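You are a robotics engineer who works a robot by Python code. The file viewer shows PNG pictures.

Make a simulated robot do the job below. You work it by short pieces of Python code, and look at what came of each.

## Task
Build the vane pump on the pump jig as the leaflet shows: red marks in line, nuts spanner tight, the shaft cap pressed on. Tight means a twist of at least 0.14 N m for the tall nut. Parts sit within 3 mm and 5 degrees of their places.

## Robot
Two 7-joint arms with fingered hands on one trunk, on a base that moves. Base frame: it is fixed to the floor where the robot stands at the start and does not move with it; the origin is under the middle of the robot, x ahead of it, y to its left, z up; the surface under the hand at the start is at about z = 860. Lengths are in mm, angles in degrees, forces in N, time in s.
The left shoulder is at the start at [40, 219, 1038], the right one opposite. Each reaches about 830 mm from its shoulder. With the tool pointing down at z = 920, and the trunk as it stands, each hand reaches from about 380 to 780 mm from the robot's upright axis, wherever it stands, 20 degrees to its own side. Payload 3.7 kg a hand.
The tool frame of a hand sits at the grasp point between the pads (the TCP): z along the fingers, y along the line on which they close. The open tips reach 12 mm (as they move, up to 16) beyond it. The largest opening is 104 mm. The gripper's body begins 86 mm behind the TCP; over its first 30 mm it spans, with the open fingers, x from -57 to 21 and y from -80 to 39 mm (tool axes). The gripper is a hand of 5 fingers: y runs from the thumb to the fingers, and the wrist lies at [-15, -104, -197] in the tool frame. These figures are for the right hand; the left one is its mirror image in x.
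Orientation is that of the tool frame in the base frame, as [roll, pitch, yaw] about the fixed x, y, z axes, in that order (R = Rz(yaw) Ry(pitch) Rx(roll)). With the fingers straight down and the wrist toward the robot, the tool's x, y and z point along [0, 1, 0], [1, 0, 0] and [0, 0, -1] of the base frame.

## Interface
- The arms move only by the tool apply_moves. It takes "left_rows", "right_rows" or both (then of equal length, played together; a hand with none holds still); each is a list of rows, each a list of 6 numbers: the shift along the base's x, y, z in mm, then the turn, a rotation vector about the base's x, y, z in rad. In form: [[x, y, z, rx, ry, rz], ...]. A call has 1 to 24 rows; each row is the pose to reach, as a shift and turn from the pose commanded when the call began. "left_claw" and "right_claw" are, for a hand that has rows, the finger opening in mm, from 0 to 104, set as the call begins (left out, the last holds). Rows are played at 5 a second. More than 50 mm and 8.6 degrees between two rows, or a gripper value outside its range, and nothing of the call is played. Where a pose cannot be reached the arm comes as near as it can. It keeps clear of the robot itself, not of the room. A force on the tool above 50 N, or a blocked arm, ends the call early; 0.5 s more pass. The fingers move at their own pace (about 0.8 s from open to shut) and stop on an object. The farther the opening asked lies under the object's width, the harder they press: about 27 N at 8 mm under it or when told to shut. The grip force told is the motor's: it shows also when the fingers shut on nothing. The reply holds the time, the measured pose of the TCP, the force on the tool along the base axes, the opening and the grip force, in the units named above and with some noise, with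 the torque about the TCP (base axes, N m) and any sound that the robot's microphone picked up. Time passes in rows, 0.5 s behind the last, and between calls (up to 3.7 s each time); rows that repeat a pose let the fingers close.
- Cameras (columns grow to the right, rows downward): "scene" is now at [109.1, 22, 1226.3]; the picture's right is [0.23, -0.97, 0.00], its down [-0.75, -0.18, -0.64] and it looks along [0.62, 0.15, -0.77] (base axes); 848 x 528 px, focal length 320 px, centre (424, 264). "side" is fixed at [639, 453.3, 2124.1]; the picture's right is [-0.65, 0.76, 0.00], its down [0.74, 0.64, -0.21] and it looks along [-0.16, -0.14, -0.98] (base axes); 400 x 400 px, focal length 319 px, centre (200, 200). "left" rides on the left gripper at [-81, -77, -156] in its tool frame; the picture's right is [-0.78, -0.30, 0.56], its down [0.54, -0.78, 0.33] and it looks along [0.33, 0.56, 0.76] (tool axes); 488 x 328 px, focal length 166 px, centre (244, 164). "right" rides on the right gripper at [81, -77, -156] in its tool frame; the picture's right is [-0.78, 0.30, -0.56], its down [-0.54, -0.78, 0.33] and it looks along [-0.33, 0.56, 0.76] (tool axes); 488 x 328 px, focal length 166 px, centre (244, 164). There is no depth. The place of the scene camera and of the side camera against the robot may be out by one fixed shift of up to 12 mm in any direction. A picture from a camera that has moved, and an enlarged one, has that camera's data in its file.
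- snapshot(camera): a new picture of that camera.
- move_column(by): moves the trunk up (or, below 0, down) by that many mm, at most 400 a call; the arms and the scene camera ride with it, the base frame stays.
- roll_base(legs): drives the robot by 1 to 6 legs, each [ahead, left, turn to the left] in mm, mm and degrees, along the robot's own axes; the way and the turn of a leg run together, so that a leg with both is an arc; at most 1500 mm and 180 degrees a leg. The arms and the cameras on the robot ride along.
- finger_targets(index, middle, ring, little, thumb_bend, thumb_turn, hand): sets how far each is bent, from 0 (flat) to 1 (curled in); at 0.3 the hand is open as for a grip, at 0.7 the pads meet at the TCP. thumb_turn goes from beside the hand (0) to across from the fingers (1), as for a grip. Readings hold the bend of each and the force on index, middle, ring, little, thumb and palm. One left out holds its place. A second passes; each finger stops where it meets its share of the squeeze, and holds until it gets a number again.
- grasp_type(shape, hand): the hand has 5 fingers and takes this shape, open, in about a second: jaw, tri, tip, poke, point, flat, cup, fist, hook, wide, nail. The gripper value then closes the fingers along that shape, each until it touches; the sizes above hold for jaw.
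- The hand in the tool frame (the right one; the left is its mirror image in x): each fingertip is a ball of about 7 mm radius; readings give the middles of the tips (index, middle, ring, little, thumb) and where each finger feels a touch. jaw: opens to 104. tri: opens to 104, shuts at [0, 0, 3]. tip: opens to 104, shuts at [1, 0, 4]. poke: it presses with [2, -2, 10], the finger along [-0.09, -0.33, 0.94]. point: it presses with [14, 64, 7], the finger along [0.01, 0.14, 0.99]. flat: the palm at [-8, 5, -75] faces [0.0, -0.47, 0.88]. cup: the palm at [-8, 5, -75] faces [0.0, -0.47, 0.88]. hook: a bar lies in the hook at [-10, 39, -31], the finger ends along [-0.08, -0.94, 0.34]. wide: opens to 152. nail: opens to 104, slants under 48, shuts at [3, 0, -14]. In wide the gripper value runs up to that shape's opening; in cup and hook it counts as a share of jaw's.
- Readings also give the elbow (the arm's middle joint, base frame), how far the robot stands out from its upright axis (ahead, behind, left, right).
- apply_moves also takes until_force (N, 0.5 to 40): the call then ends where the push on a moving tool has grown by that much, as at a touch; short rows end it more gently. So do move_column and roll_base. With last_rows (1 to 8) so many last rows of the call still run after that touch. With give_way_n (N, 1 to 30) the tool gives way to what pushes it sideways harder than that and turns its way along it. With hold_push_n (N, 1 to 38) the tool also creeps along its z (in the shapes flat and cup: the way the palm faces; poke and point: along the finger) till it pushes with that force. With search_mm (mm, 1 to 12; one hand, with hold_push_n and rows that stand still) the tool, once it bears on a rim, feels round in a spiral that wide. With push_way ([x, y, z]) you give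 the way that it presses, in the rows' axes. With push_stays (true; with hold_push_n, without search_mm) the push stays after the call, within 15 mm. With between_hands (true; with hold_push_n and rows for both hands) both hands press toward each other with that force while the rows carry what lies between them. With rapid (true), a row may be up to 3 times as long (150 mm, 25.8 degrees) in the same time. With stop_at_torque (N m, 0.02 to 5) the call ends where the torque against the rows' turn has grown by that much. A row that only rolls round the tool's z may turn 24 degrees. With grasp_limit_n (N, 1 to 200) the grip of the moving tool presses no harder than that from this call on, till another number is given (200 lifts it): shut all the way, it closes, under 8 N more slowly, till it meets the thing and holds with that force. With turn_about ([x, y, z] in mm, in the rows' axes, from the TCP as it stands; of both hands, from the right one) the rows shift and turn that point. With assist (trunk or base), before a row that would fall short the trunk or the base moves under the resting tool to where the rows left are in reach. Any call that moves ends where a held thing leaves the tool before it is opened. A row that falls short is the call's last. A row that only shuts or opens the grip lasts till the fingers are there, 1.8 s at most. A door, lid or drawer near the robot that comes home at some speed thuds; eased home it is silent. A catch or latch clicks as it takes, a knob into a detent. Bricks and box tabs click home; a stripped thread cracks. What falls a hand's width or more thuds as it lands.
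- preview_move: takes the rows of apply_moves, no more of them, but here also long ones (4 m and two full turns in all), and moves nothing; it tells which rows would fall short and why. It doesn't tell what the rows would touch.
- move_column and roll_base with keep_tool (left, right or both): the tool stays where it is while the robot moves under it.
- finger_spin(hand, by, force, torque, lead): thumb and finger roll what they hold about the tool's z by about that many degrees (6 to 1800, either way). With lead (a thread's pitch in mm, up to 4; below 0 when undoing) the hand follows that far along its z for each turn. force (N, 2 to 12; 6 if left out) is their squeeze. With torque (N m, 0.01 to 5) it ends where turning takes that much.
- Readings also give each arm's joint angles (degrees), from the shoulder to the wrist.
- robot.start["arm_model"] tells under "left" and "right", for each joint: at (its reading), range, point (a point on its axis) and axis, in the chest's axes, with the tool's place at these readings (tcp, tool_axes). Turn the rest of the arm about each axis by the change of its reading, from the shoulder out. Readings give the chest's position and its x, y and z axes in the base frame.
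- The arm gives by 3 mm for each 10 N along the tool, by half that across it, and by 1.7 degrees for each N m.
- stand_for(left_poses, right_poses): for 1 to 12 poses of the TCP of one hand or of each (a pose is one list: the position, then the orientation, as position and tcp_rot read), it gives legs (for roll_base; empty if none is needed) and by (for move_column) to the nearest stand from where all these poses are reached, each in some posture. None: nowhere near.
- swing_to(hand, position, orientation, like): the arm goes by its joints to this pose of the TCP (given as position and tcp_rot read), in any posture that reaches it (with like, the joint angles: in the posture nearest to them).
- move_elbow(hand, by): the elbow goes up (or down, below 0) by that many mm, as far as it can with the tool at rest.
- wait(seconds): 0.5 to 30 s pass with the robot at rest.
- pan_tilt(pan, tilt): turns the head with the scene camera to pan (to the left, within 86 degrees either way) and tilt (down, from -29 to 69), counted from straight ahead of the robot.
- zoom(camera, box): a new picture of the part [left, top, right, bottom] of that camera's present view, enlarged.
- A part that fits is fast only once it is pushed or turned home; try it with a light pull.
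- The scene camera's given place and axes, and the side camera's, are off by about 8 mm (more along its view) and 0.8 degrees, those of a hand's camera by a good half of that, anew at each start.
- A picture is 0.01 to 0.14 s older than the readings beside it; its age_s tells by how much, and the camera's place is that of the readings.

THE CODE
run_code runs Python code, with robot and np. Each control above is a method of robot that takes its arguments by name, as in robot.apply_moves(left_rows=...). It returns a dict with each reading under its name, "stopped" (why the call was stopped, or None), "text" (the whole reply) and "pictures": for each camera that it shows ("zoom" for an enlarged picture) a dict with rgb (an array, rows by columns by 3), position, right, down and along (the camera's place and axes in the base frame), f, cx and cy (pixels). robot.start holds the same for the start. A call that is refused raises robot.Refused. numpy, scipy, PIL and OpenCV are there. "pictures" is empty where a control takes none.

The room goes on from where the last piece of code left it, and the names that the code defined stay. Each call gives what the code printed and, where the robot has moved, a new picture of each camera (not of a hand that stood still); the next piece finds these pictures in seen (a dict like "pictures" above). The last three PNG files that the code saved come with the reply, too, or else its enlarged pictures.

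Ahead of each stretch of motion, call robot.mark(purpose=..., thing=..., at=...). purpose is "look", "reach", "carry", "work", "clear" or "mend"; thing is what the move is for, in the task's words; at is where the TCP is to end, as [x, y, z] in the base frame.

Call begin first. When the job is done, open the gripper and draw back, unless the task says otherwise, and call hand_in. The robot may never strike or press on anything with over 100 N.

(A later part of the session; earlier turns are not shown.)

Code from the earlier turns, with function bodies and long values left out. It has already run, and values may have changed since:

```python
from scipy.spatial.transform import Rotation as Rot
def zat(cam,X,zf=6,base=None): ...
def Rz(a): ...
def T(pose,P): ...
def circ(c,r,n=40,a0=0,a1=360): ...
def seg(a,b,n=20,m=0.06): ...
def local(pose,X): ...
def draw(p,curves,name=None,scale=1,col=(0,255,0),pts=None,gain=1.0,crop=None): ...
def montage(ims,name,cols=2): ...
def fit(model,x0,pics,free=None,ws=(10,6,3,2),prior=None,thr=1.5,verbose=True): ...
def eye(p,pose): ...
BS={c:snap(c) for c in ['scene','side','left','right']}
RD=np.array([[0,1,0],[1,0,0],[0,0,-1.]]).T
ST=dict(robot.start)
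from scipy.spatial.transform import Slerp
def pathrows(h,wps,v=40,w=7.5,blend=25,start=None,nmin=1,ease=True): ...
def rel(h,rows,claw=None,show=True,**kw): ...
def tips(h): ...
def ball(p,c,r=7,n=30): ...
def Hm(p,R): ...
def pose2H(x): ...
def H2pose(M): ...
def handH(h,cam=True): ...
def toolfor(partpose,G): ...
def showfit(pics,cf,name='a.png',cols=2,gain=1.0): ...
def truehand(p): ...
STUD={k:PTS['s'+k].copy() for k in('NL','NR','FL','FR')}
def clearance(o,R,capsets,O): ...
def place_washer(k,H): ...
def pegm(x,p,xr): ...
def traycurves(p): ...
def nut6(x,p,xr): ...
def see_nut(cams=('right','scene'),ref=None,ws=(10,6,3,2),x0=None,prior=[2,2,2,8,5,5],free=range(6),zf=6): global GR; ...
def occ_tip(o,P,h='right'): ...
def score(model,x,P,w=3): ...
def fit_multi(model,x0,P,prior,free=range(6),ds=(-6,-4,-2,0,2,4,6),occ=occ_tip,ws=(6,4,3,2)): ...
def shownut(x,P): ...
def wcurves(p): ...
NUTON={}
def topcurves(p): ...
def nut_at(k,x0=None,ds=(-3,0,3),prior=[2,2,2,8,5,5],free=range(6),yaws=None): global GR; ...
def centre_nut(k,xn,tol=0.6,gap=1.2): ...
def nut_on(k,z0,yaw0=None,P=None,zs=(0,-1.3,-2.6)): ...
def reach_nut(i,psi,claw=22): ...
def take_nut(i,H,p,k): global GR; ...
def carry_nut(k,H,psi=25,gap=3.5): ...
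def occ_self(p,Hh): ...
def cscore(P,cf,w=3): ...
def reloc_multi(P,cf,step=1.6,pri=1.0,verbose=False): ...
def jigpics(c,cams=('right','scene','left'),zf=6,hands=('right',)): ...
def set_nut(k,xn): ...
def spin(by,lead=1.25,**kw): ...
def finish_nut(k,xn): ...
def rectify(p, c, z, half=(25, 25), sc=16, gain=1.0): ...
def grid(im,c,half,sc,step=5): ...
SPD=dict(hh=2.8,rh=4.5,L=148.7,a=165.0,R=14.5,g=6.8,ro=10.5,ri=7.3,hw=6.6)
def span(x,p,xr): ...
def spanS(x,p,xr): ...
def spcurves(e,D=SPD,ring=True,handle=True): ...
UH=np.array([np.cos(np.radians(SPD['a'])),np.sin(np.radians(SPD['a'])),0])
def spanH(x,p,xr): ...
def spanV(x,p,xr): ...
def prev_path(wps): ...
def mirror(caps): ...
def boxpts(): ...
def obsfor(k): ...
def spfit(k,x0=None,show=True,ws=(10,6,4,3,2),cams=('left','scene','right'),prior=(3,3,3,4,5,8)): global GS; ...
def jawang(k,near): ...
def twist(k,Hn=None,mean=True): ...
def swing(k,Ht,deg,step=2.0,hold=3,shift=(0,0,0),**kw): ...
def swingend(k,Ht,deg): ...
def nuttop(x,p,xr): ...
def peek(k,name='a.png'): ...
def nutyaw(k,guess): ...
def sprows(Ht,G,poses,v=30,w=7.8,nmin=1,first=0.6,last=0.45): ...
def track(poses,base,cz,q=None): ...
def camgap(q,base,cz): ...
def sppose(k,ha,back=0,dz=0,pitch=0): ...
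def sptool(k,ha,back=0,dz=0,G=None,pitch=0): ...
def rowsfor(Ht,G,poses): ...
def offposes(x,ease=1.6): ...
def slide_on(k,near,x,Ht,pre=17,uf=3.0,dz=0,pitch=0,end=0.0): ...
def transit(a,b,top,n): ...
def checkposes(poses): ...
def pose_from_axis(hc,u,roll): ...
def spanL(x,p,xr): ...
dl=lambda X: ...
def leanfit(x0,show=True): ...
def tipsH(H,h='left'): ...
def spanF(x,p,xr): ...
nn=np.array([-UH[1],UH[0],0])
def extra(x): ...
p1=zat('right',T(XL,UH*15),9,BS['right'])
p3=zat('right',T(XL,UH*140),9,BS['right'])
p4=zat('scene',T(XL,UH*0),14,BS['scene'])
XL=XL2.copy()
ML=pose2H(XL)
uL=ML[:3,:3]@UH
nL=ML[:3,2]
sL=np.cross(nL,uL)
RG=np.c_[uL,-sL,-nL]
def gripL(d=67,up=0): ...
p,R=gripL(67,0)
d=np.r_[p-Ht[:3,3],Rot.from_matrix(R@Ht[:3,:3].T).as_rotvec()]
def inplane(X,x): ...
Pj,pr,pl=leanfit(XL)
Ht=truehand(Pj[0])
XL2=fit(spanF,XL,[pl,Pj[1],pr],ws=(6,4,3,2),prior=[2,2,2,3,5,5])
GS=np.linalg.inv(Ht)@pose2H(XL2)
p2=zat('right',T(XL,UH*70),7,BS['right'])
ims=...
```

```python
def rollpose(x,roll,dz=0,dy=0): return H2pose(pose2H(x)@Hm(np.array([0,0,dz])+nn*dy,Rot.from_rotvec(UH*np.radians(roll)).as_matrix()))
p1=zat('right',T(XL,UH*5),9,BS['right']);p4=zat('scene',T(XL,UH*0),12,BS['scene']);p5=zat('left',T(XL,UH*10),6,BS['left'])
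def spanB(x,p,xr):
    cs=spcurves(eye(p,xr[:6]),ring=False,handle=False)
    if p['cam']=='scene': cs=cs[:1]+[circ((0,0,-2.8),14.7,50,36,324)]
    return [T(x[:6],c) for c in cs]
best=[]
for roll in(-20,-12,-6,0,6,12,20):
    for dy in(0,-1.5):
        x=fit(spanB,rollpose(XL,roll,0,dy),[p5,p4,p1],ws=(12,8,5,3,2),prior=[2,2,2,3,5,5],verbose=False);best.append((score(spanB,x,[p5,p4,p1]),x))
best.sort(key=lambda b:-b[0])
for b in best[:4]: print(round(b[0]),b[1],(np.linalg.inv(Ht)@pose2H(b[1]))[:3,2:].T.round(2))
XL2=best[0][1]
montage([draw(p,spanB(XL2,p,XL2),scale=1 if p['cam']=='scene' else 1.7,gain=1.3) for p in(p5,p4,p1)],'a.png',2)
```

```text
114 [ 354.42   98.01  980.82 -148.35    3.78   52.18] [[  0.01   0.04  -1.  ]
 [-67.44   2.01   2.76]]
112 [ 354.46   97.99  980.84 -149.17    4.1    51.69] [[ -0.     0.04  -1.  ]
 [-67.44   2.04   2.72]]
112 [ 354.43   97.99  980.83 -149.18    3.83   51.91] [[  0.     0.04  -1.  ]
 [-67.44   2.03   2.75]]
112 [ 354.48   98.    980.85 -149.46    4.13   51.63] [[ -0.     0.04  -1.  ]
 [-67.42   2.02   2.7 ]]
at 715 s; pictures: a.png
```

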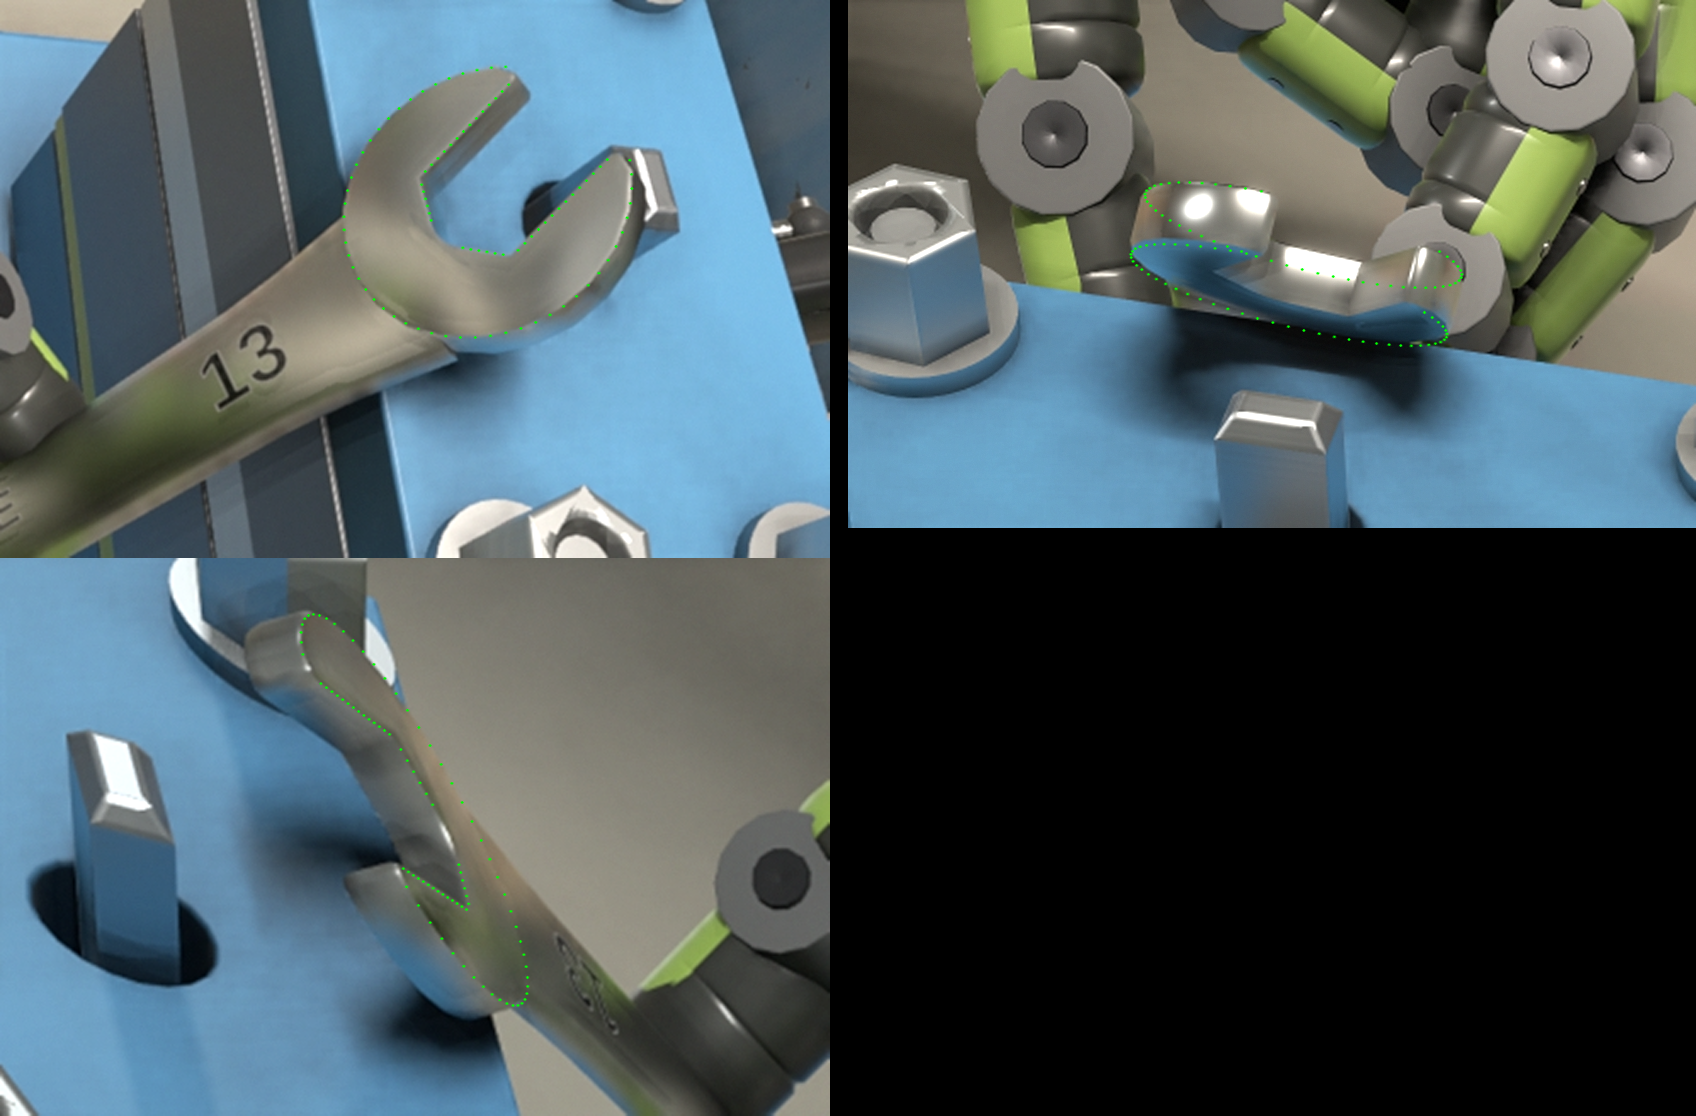

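```python
Gn=Hm([-67.4,2.0,2.8],RD.T@Rz(-90+15.6-1.6)@np.eye(3));
Gn=np.linalg.inv(Ht)@pose2H(XL2);print(Gn.round(3))
u_t=np.array([67.4,-3.2,-0.3]);u_t/=np.linalg.norm(u_t);n_t=np.array([0,0.04,-1.]);n_t-=u_t*(n_t@u_t);n_t/=np.linalg.norm(n_t)
Gn[:3,:3]=np.c_[u_t,np.cross(n_t,u_t),n_t]@np.c_[UH,nn,[0,0,1]].T;print(Gn.round(3));GS=Gn
xs0=H2pose(Ht@GS)
lev=np.array([352,100,1008,50-SPD['a'],0,0]);p1,R1=toolfor(lev,GS)
mid=Ht[:3,3]+np.array([7,0,14])
Rm=Slerp([0,1],Rot.from_matrix([Ht[:3,:3],R1]))([0.06,0.55]).as_matrix()
wps=[(mid,Rm[0]),((mid+p1)/2+[8,0,4],Rm[1]),(p1,R1)]
rows=pathrows('left',wps,v=14,w=5.5,start=(Ht[:3,3],Ht[:3,:3]),blend=6);print(len(rows))
print([np.round((Hm(Ht[:3,3]+np.array(r_[:3]),Rot.from_rotvec(r_[3:]).as_matrix()@Ht[:3,:3])@GS)[:3,3]).tolist() for r_ in rows])
print(robot.preview_move(left_rows=rows)['text'].split('left fingertips')[0])
```

```text
[[ -0.96   0.28   0.01 -67.44]
 [  0.28   0.96   0.04   2.01]
 [  0.     0.04  -1.     2.76]
 [  0.     0.     0.     1.  ]]
[[ -0.95   0.32  -0.   -67.44]
 [  0.31   0.95   0.04   2.01]
 [  0.01   0.04  -1.     2.76]
 [  0.     0.     0.     1.  ]]
13
[[357.0, 97.0, 987.0], [359.0, 96.0, 993.0], [358.0, 96.0, 996.0], [357.0, 96.0, 998.0], [356.0, 96.0, 1000.0], [356.0, 96.0, 1001.0], [357.0, 96.0, 1003.0], [355.0, 97.0, 1004.0], [354.0, 97.0, 1005.0], [353.0, 98.0, 1006.0], [352.0, 99.0, 1007.0], [352.0, 100.0, 1008.0], [352.0, 100.0, 1008.0]]
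every row is in reach
at 715 s; pictures: scene, side
```

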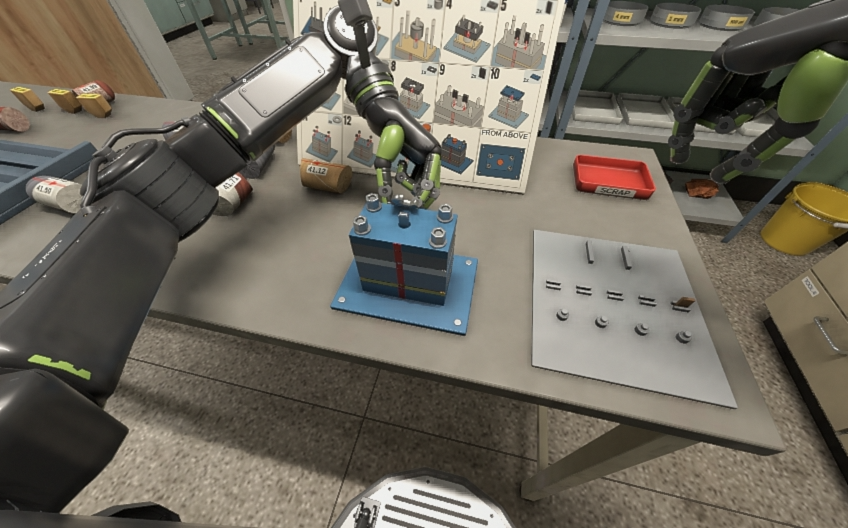

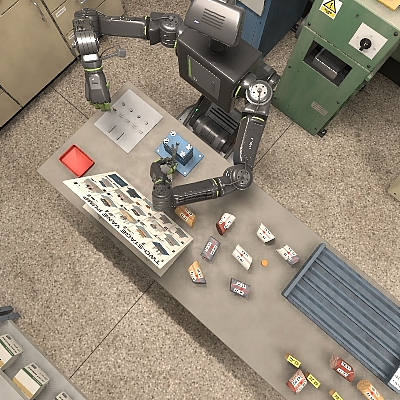

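```python
robot.mark(purpose='carry',thing='spanner to the near right tall nut',at=[float(v) for v in sptool('NR',156,22)[0]])
r=rel('left',rows)
print(ST['left_fingertips'],ST['left_touch'])
def spfit(k,x0=None,show=True,ws=(10,6,4,3,2),cams=('left','scene','right'),prior=(3,3,3,4,5,8)):
    global GS
    c=np.array([*STUD[k][:2],977.]);x0=H2pose(handH('left')@GS) if x0 is None else np.array(x0)
    m=(c+x0[:3])/2 if np.linalg.norm(c-x0[:3])<35 else x0[:3]
    P,far=jigpics(m,cams=cams,zf=4.5,hands=('left',))
    def mod(x,p,xr): return [T(x[:6],c) for c in spcurves(eye(p,xr[:6]),ring=p['cam']!='left',handle=True)]
    PF=P+[zat('scene',T(x0,UH*149),6,BS['scene'])];PA=PF+[zat('right',T(x0,UH*149),5,BS['right'])]
    best=[]
    for dz,dy in((-2,0),(0,0),(2,0),(0,2),(0,-2)):
        for roll in(-8,0,8):
            xx=fit(mod,rollpose(x0,roll,dz,dy),PA,ws=ws,prior=prior,verbose=False);best.append((score(mod,xx,PA),xx))
    best.sort(key=lambda b:-b[0]);x=best[0][1];print([round(b[0]) for b in best[:6]],x)
    Ht=truehand([p for p in P if p['cam']=='left'][0]);GS=np.linalg.inv(Ht)@pose2H(x)
    print('nut in jaw frame',local(x,[*STUD[k][:2],x[2]]),'handle',round(x[3]+SPD['a'],1),'hand',Ht[:3,3],'G',GS[:3,3],GS[:3,2],'at pinch',GS[:3,:3]@UH*67.4+GS[:3,3])
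    if show: showfit(PF,lambda p:mod(x,p,x)+nut6(NUTON[k],p,NUTON[k]),'a.png',2,gain=1.2)
    return x,Ht,PF
if not r.get('stopped'): xsp,Ht,PF=spfit('NR')
```

```text
left pos [397.2, 151.2, 1010.9] rot [177.8, 0.0, 47.1] F [0.4, 0.4, -1.2] Tq [-0.01, -0.02, 0.01] w 8.5 gf 11.4 ff [5.7, 5.1, 0.0, 0.0, 10.6, 0.0]
left joints allow a turn about the tool's z of: [160.0, -180.0]
[[-8.5, 9.6, 4.6], [9.5, 10.6, 3.6], [24.6, -4.4, -64.8], [35.8, -5.8, -70.1], [-0.3, -13.5, 3.6]] [[-8.5, 6.1, 4.1], [8.5, 6.5, 4.0], None, None, [0.3, -7.2, 2.7]]
left [665, 662, 662, 650, 626, 624, 317, 301, 293] [ 0.35 -0.91 -0.39 -0.09  0.04 -0.02]
[225, 216, 215, 215, 215, 215] [ 351.42  101.26 1008.05 -116.6     0.17    0.25]
nut in jaw frame [ 59.51 -11.08  -0.01] handle 47.8 hand [ 396.22  151.54 1010.93] G [-67.33   1.24   3.04] [-0.    0.04 -1.  ] at pinch [0.07 0.5  2.95]
at 718 s; pictures: scene, left, side, a.png
```

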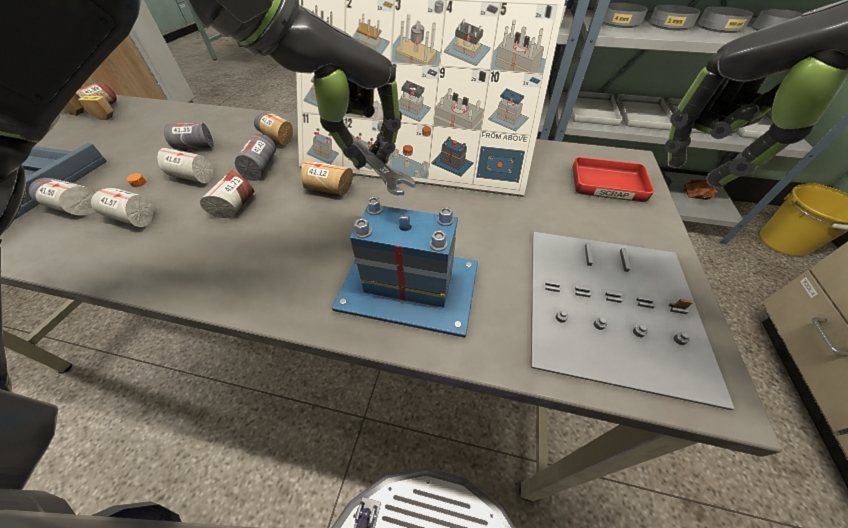

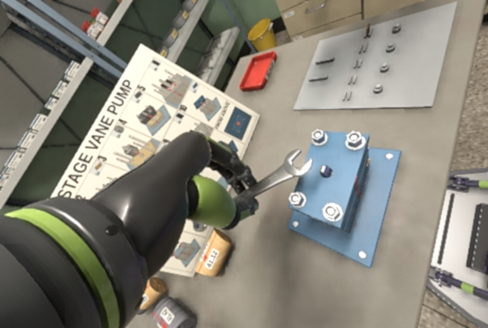

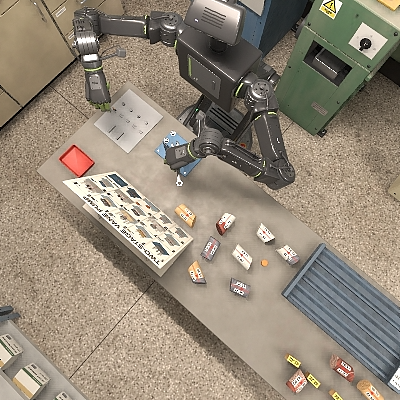

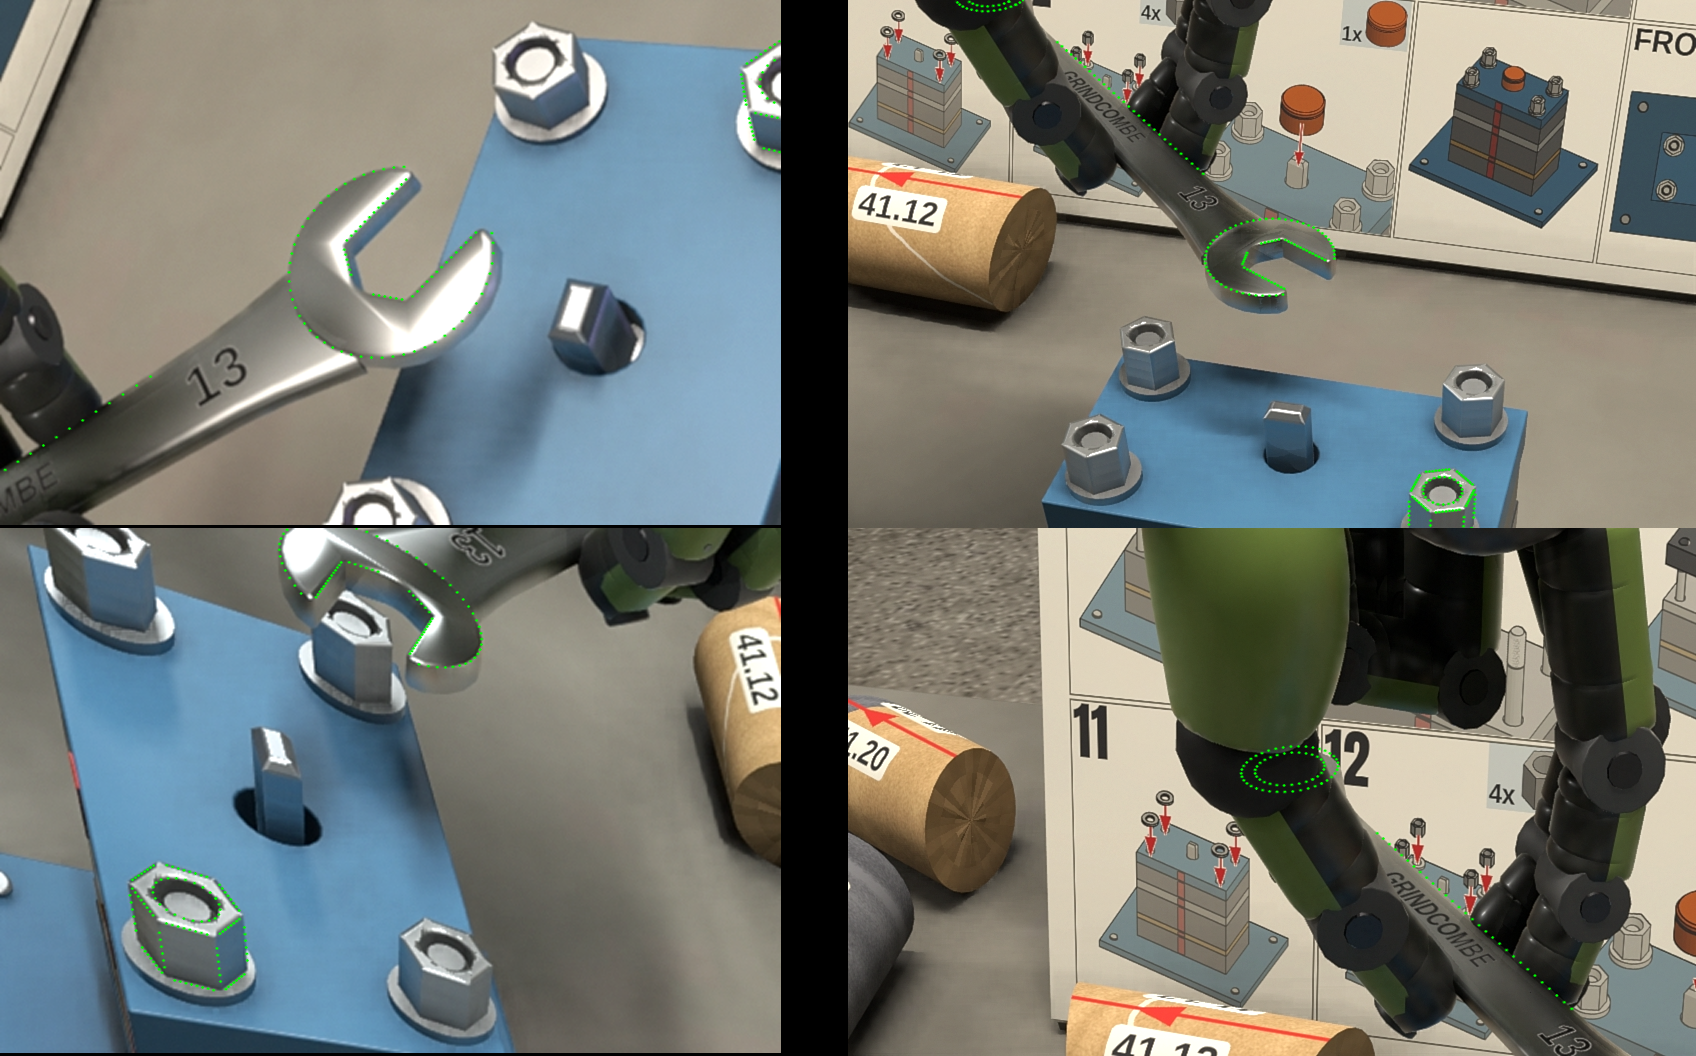

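```python
sdz=zat('side',[90,0,1000],3,BS['side'])
cs=[seg((x_,-130,z_),(x_,130,z_),40) for x_ in(60,100,140) for z_ in(980,)]
montage([draw(sdz,cs,scale=2)],'a.png',1)
print(ST['chest position'])
prev_path([sptool('NL',100,0,30),sptool('NR',156,22,30),sptool('NR',156,22),sptool('NR',156),sptool('NR',135),sptool('NR',118),sptool('NR',118,20,15),sptool('NR',178,22,15),sptool('NR',178)])
prev_path([sptool('NL',100,0,30),sptool('NL',172,22,20),sptool('NL',172,22),sptool('NL',172),sptool('NL',145),sptool('NL',120),sptool('NL',120,22,10),sptool('NL',105,22,10)])
tricaps={'index':[((-8.5,10.6,4),(-8.5,22,-12),7.2),((-8.5,22,-12),(-8.5,36,-32),8)],'middle':[((9.5,10.6,4),(9.5,24,-12),7.2),((9.5,24,-12),(9.5,40,-32),8)],'thumb':[((-0.3,-13.5,3.6),(0,-24,-22),8.3)]}
capsL=tricaps
O=obsfor('NR')
for a_ in(130,124,120,116,112): print(a_,clearance(*sptool('NR',a_,0,1,pitch=1.5),[capsL],O))
```

```text
[-29.4, -4.1, 1028.9]
every row is in reach

left hand would fall short: row 7, 8 (row 7: joint 4 at its end (1 is at the shoulder); short by 25.0 mm and 0.0 degrees; the last pose is in reach with the trunk moved by -50.0 mm; with assist the robot looks for a place from which the rows are in reach)

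130 (18.0, 'index', 'cover')
124 (13.1, 'index', 'cover')
120 (9.8, 'index', 'cover')
116 (6.3, 'middle', 'nutNL')
112 (1.8, 'middle', 'nutNL')
at 718 s; pictures: scene, side, a.png
```

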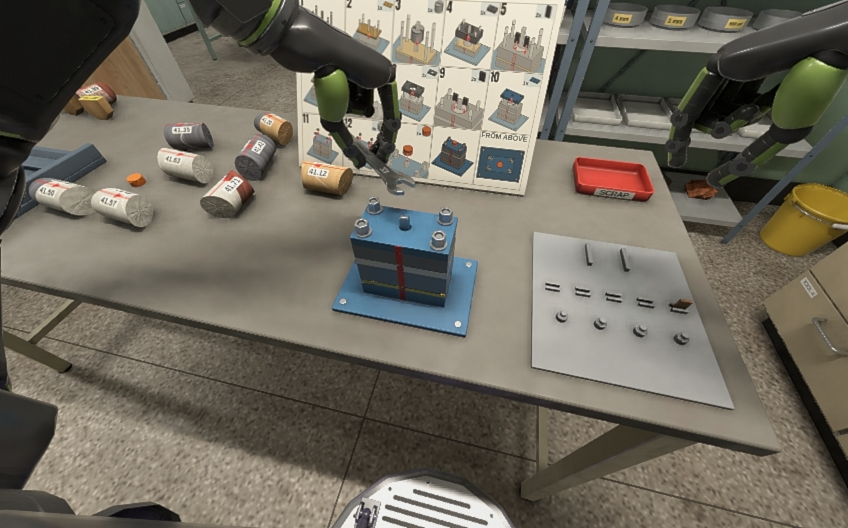

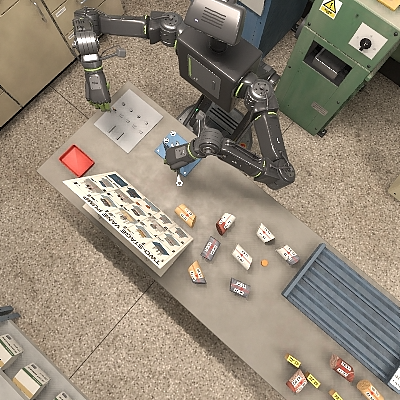

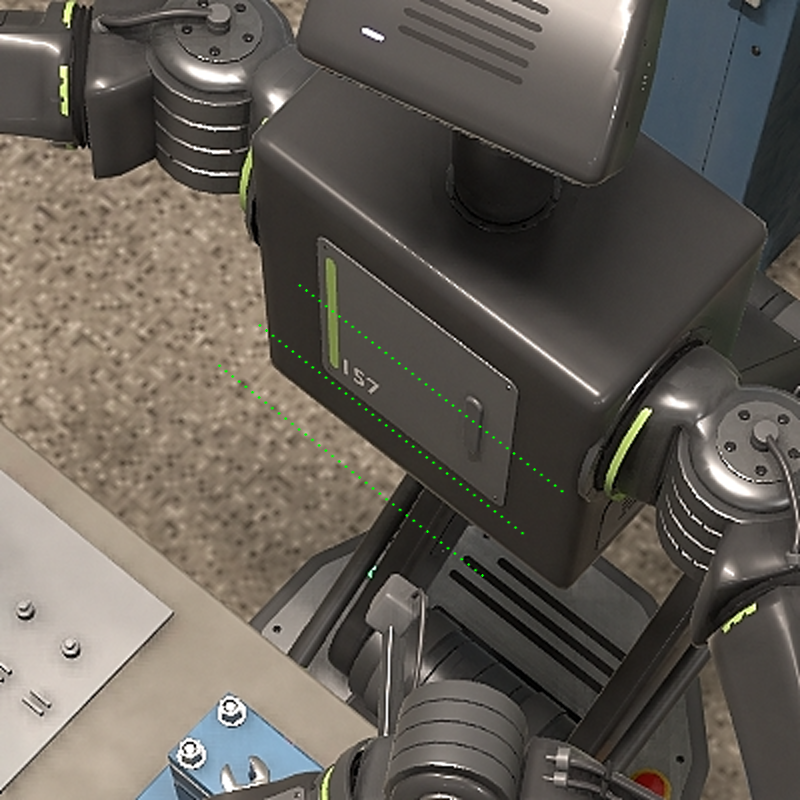

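```python
ha=jawang('NR',156);b=sppose('NR',ha,23,0.8,1.5);a=xsp.copy();n=15;poses=[]
wt=np.ones(n);wt[0]=0.55;wt[-1]=0.55
for i,t in enumerate(np.cumsum(wt)/wt.sum()):
    q=a+(b-a)*t;q[2]=a[2]+(1000-a[2])*t-(0 if i<n-2 else 4*(i-n+3));poses.append(q)
for z in(984,b[2]+2,b[2]): q=b.copy();q[2]=z;poses.append(q)
checkposes(poses)
robot.mark(purpose='carry',thing='spanner to the near right tall nut',at=[float(v) for v in toolfor(b,GS)[0]])
r=rel('left',rowsfor(Ht,GS,poses))
print(ST['left_fingertips'],ST['left_joint angles'])
if not r.get('stopped'): xsp,Ht,PF=spfit('NR')
```

```text
fingers [30.1, 24.3, 20.2, 16.5, 15.7, 15.3, 14.9, 14.2, 15.2, 22.1, 32.3, 43.3, 53.9, 60.1, 63.0, 60.5, 59.2, 58.4]
spanner [20.8, 20.1, 19.5, 19.1, 18.2, 17.6, 17.0, 16.4, 16.0, 12.4, 9.8, 5.4, 5.3, 5.3]
left pos [228.2, 83.5, 981.1] rot [177.9, -1.6, 155.2] F [-0.7, 0.7, -0.5] Tq [-0.03, -0.03, 0.01] w 8.5 gf 10.6 ff [5.3, 5.0, 0.0, 0.0, 10.5, 0.0]
left joints allow a turn about the tool's z of: [60.0, -50.0]
[[-8.5, 9.6, 4.6], [9.3, 10.4, 4.5], [24.6, -4.4, -64.8], [35.8, -5.8, -70.1], [-0.3, -13.5, 3.6]] [148.6, 10.7, -102.9, 125.0, 130.3, -100.5, 160.0]
left [678, 674, 671, 664, 414, 387, 352, 352, 311] [-0.38  2.04 -1.43  0.05 -0.02 -0.14]
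[205, 201, 197, 196, 196, 194] [288.88  54.09 976.74  -8.98  -0.33   2.15]
nut in jaw frame [25.81  2.98  0.97] handle 155.4 hand [227.06  80.73 981.75] G [-67.41   1.43   3.14] [-0.    0.06 -1.  ] at pinch [-0.01  1.42  2.93]
at 721 s; pictures: scene, left, side, a.png
```

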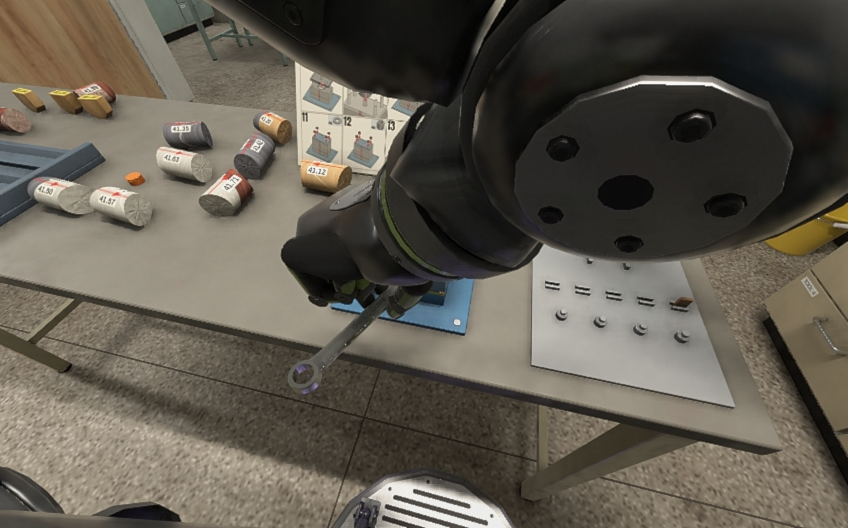

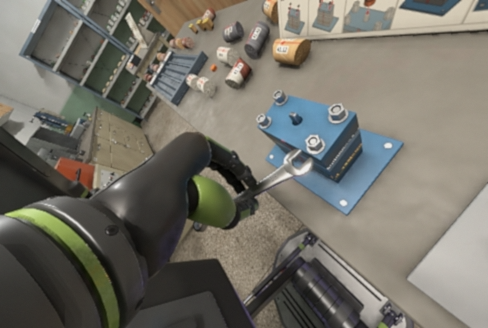

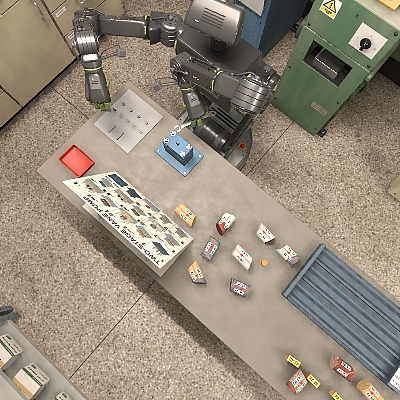

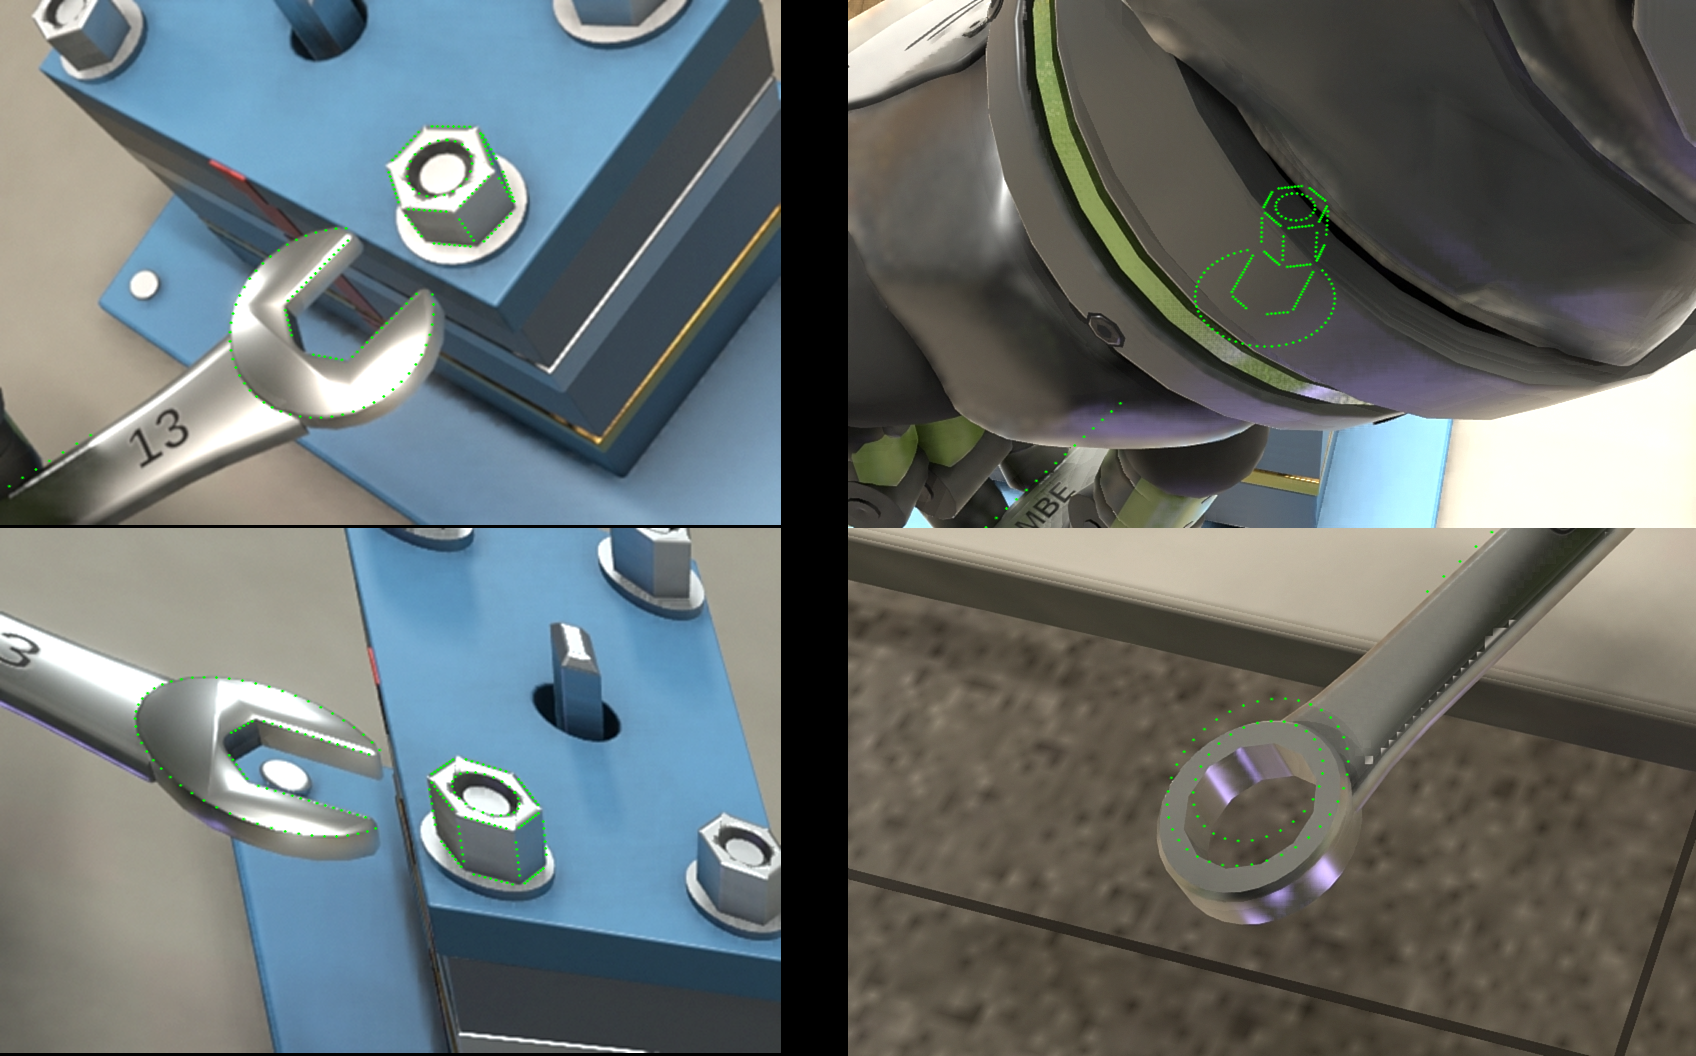

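```python
def spfit2(k,x0=None,show=True,ws=(10,6,4,3,2),prior=(3,3,3,3,3,5),yawfit=None):
    global GS
    c=np.array([*STUD[k][:2],977.]);x0=H2pose(handH('left')@GS) if x0 is None else np.array(x0)
    m=(c+x0[:3])/2 if np.linalg.norm(c-x0[:3])<35 else x0[:3]
    keep=NUTON[k].copy()
    if yawfit is not None: NUTON[k]=None
    try: P,far=jigpics(m,cams=('left','right'),zf=5,hands=('left',))
    finally: NUTON[k]=keep
    if yawfit is not None:
        best=[]
        for d in(-16,-8,0,8,16):
            x=fit(nuttop,[*keep[:3],yawfit+d,0,0],P,ws=(5,3,2),free=range(4),prior=[.3,.3,.3,15,1,1],verbose=False);best.append((score(nuttop,x,P),x))
        best.sort(key=lambda b:-b[0]);print('nut yaw',[(round(b[0]),round(float(b[1][3]%60),1)) for b in best]);NUTON[k]=best[0][1]
    def mod(x,p,xr): return [T(x[:6],c) for c in spcurves(eye(p,xr[:6]),ring=p['cam']!='left',handle=True)]
    PA=P+[zat('right',T(x0,UH*110),3,BS['right']),zat('left',T(x0,UH*30),3.5,BS['left'])]
    best=[]
    for dz,dy in((-2,0),(0,0),(2,0),(0,2),(0,-2)):
        for roll in(-6,0,6):
            xx=fit(mod,rollpose(x0,roll,dz,dy),PA,ws=ws,prior=prior,verbose=False);best.append((score(mod,xx,PA),xx))
    best.sort(key=lambda b:-b[0]);x=best[0][1];print([round(b[0]) for b in best[:6]],x)
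    Ht=truehand(P[0]);GS=np.linalg.inv(Ht)@pose2H(x)
    print('nut in jaw frame',local(x,[*STUD[k][:2],x[2]]),'handle',round(x[3]+SPD['a'],1),'hand',Ht[:3,3],'G',GS[:3,3],GS[:3,2],'at pinch',GS[:3,:3]@UH*67.4+GS[:3,3])
    if show: showfit(PA,lambda p:mod(x,p,x)+nut6(NUTON[k],p,NUTON[k]),'a.png',2,gain=1.1)
    return x,Ht,PA
xsp,Ht,PF=spfit2('NR',show=False)
robot.mark(purpose='work',thing='spanner onto the near right tall nut',at=[float(a) for a in sptool('NR',155.9,0,0.7,pitch=1.5)[0]])
ha,r=slide_on('NR',156,xsp,Ht,pre=19,dz=0.7,pitch=1.5);print(ha)
xsp,Ht,PF=spfit2('NR')
```

```text
left [656, 651, 648, 648, 393, 371, 365, 325, 318] [-0.32  2.17 -1.23  0.08 -0.   -0.18]
[259, 258, 257, 253, 252, 252] [288.9   54.   976.79  -8.14  -0.54   1.84]
nut in jaw frame [25.83  2.69  0.82] handle 156.2 hand [227.11  80.8  981.5 ] G [-67.44   1.28   2.89] [ 0.    0.06 -1.  ] at pinch [-0.05  0.27  3.  ]
left pos [239.5, 85.4, 981.3] rot [176.7, -1.3, 154.8] F [-1.3, 0.7, -2.1] Tq [0.0, 0.0, -0.01] w 8.5 gf 10.8 ff [5.4, 5.1, 0.0, 0.0, 10.4, 0.0]
STOPPED: stopped in row 4 (left hand): the force on the tool changed by as much as was asked; the commanded pose now lies on the row's line, as far along as the tool got
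left joints allow a turn about the tool's z of: [80.0, -50.0] | stopped in row 4 (left hand): the force on the tool changed by as much as was asked; the commanded pose now lies on the row's line, as far along as the tool got
155.91657433974
left [691, 686, 678, 669, 376, 362, 339, 328, 320] [-0.03  1.81 -0.45  0.05 -0.03 -0.02]
[255, 255, 255, 253, 252, 252] [299.01  55.62 976.94  -9.16   0.25   0.5 ]
nut in jaw frame [16.06 -0.05  0.15] handle 155.2 hand [237.99  83.22 981.15] G [-67.05   0.73   2.68] [ 0.01  0.06 -1.  ] at pinch [0.34 0.3  3.59]
at 723 s; pictures: scene, left, side, a.png
```

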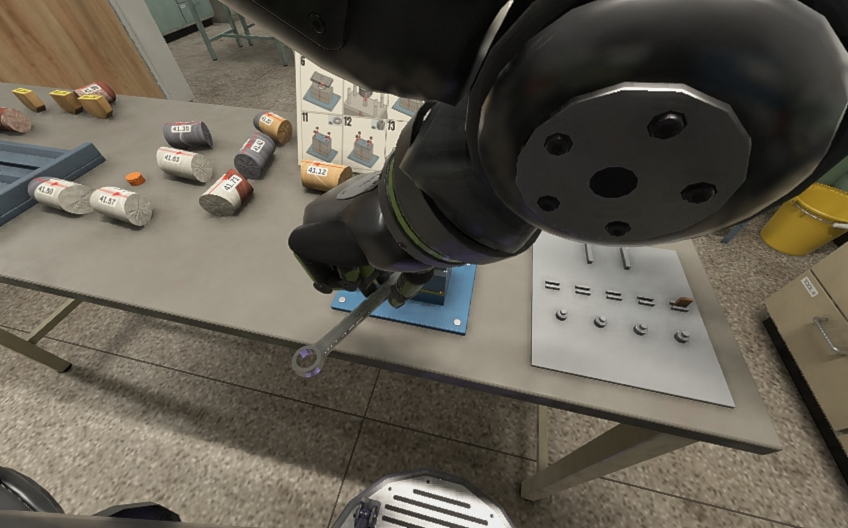

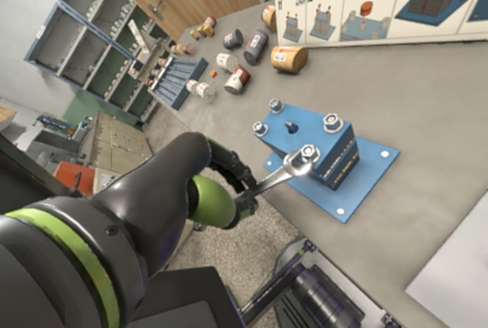

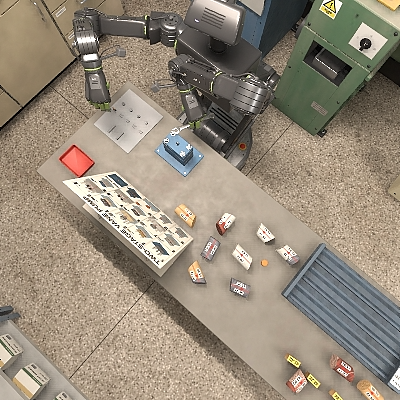

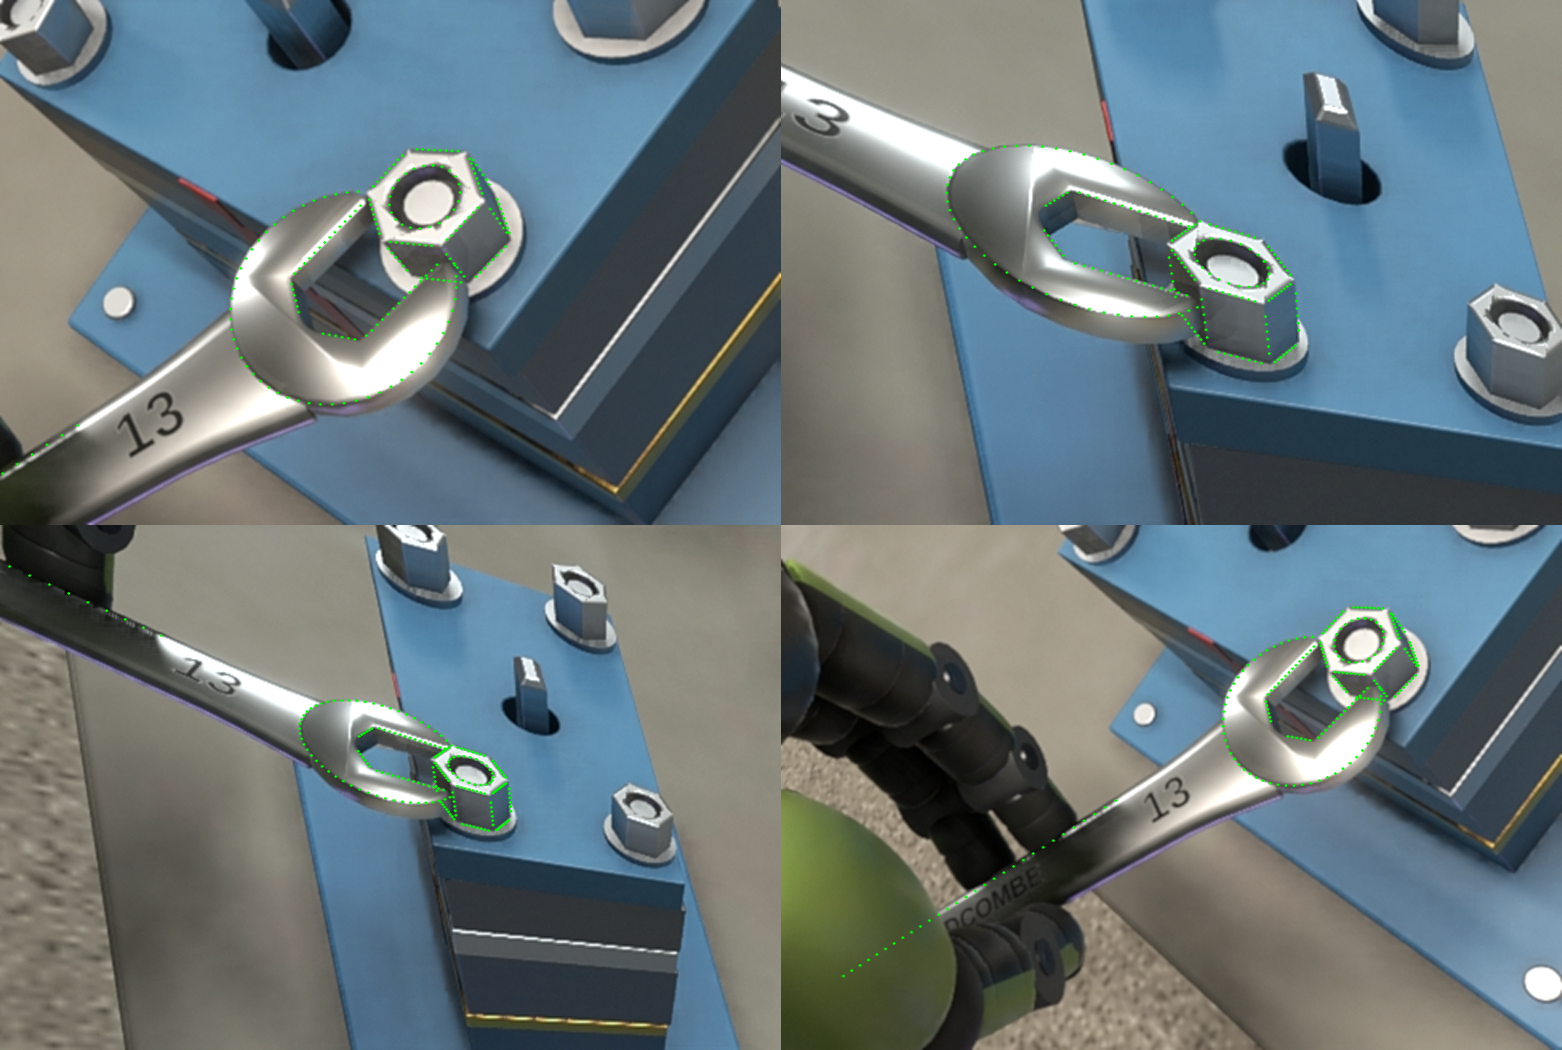

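```python
c=[310.5,53.7,978]
a=zat('left',c,12,BS['left']);b=zat('right',c,14,BS['right']);sdz=zat('side',c,14,BS['side']);sc=zat('scene',c,10,BS['scene'])
montage([draw(a,[],scale=1.8),draw(b,[],scale=1.8),draw(sdz,[],scale=1.45),draw(a,spanB(xsp,a,xsp)+nut6(NUTON['NR'],a,NUTON['NR']),scale=1.8)],'a.png',2)
print(NUTON['NR'],STUD['NR'],ST['left_ft_force'],ST['left_wrist_torque'])
xx,Hx,_=spfit2('NR',show=False,yawfit=21.5)
print(local(xx,[*NUTON['NR'][:2],xx[2]]),NUTON['NR'])
```

```text
[314.82  52.76 981.95  21.53   0.     0.  ] [314.86  53.01 980.11] [-1.3, 0.7, -2.1] [0.0, 0.0, -0.01]
left [583, 581, 579, 569, 328, 297, 285, 271, 266] [-0.24  2.02 -0.51  0.1  -0.    0.  ]
nut yaw [(67, 21.2), (63, 22.1), (55, 21.3), (49, 19.9), (49, 23.8)]
[260, 259, 259, 258, 257, 256] [298.81  55.68 976.85  -9.38   0.17   0.26]
nut in jaw frame [16.27 -0.02  0.08] handle 155.0 hand [237.88  83.25 981.23] G [-66.95   0.76   2.87] [ 0.02  0.06 -1.  ] at pinch [0.43 0.51 4.06]
[16.39 -0.07  0.08] [314.96  52.94 981.6   21.22   0.     0.  ]
at 723 s; pictures: a.png
```

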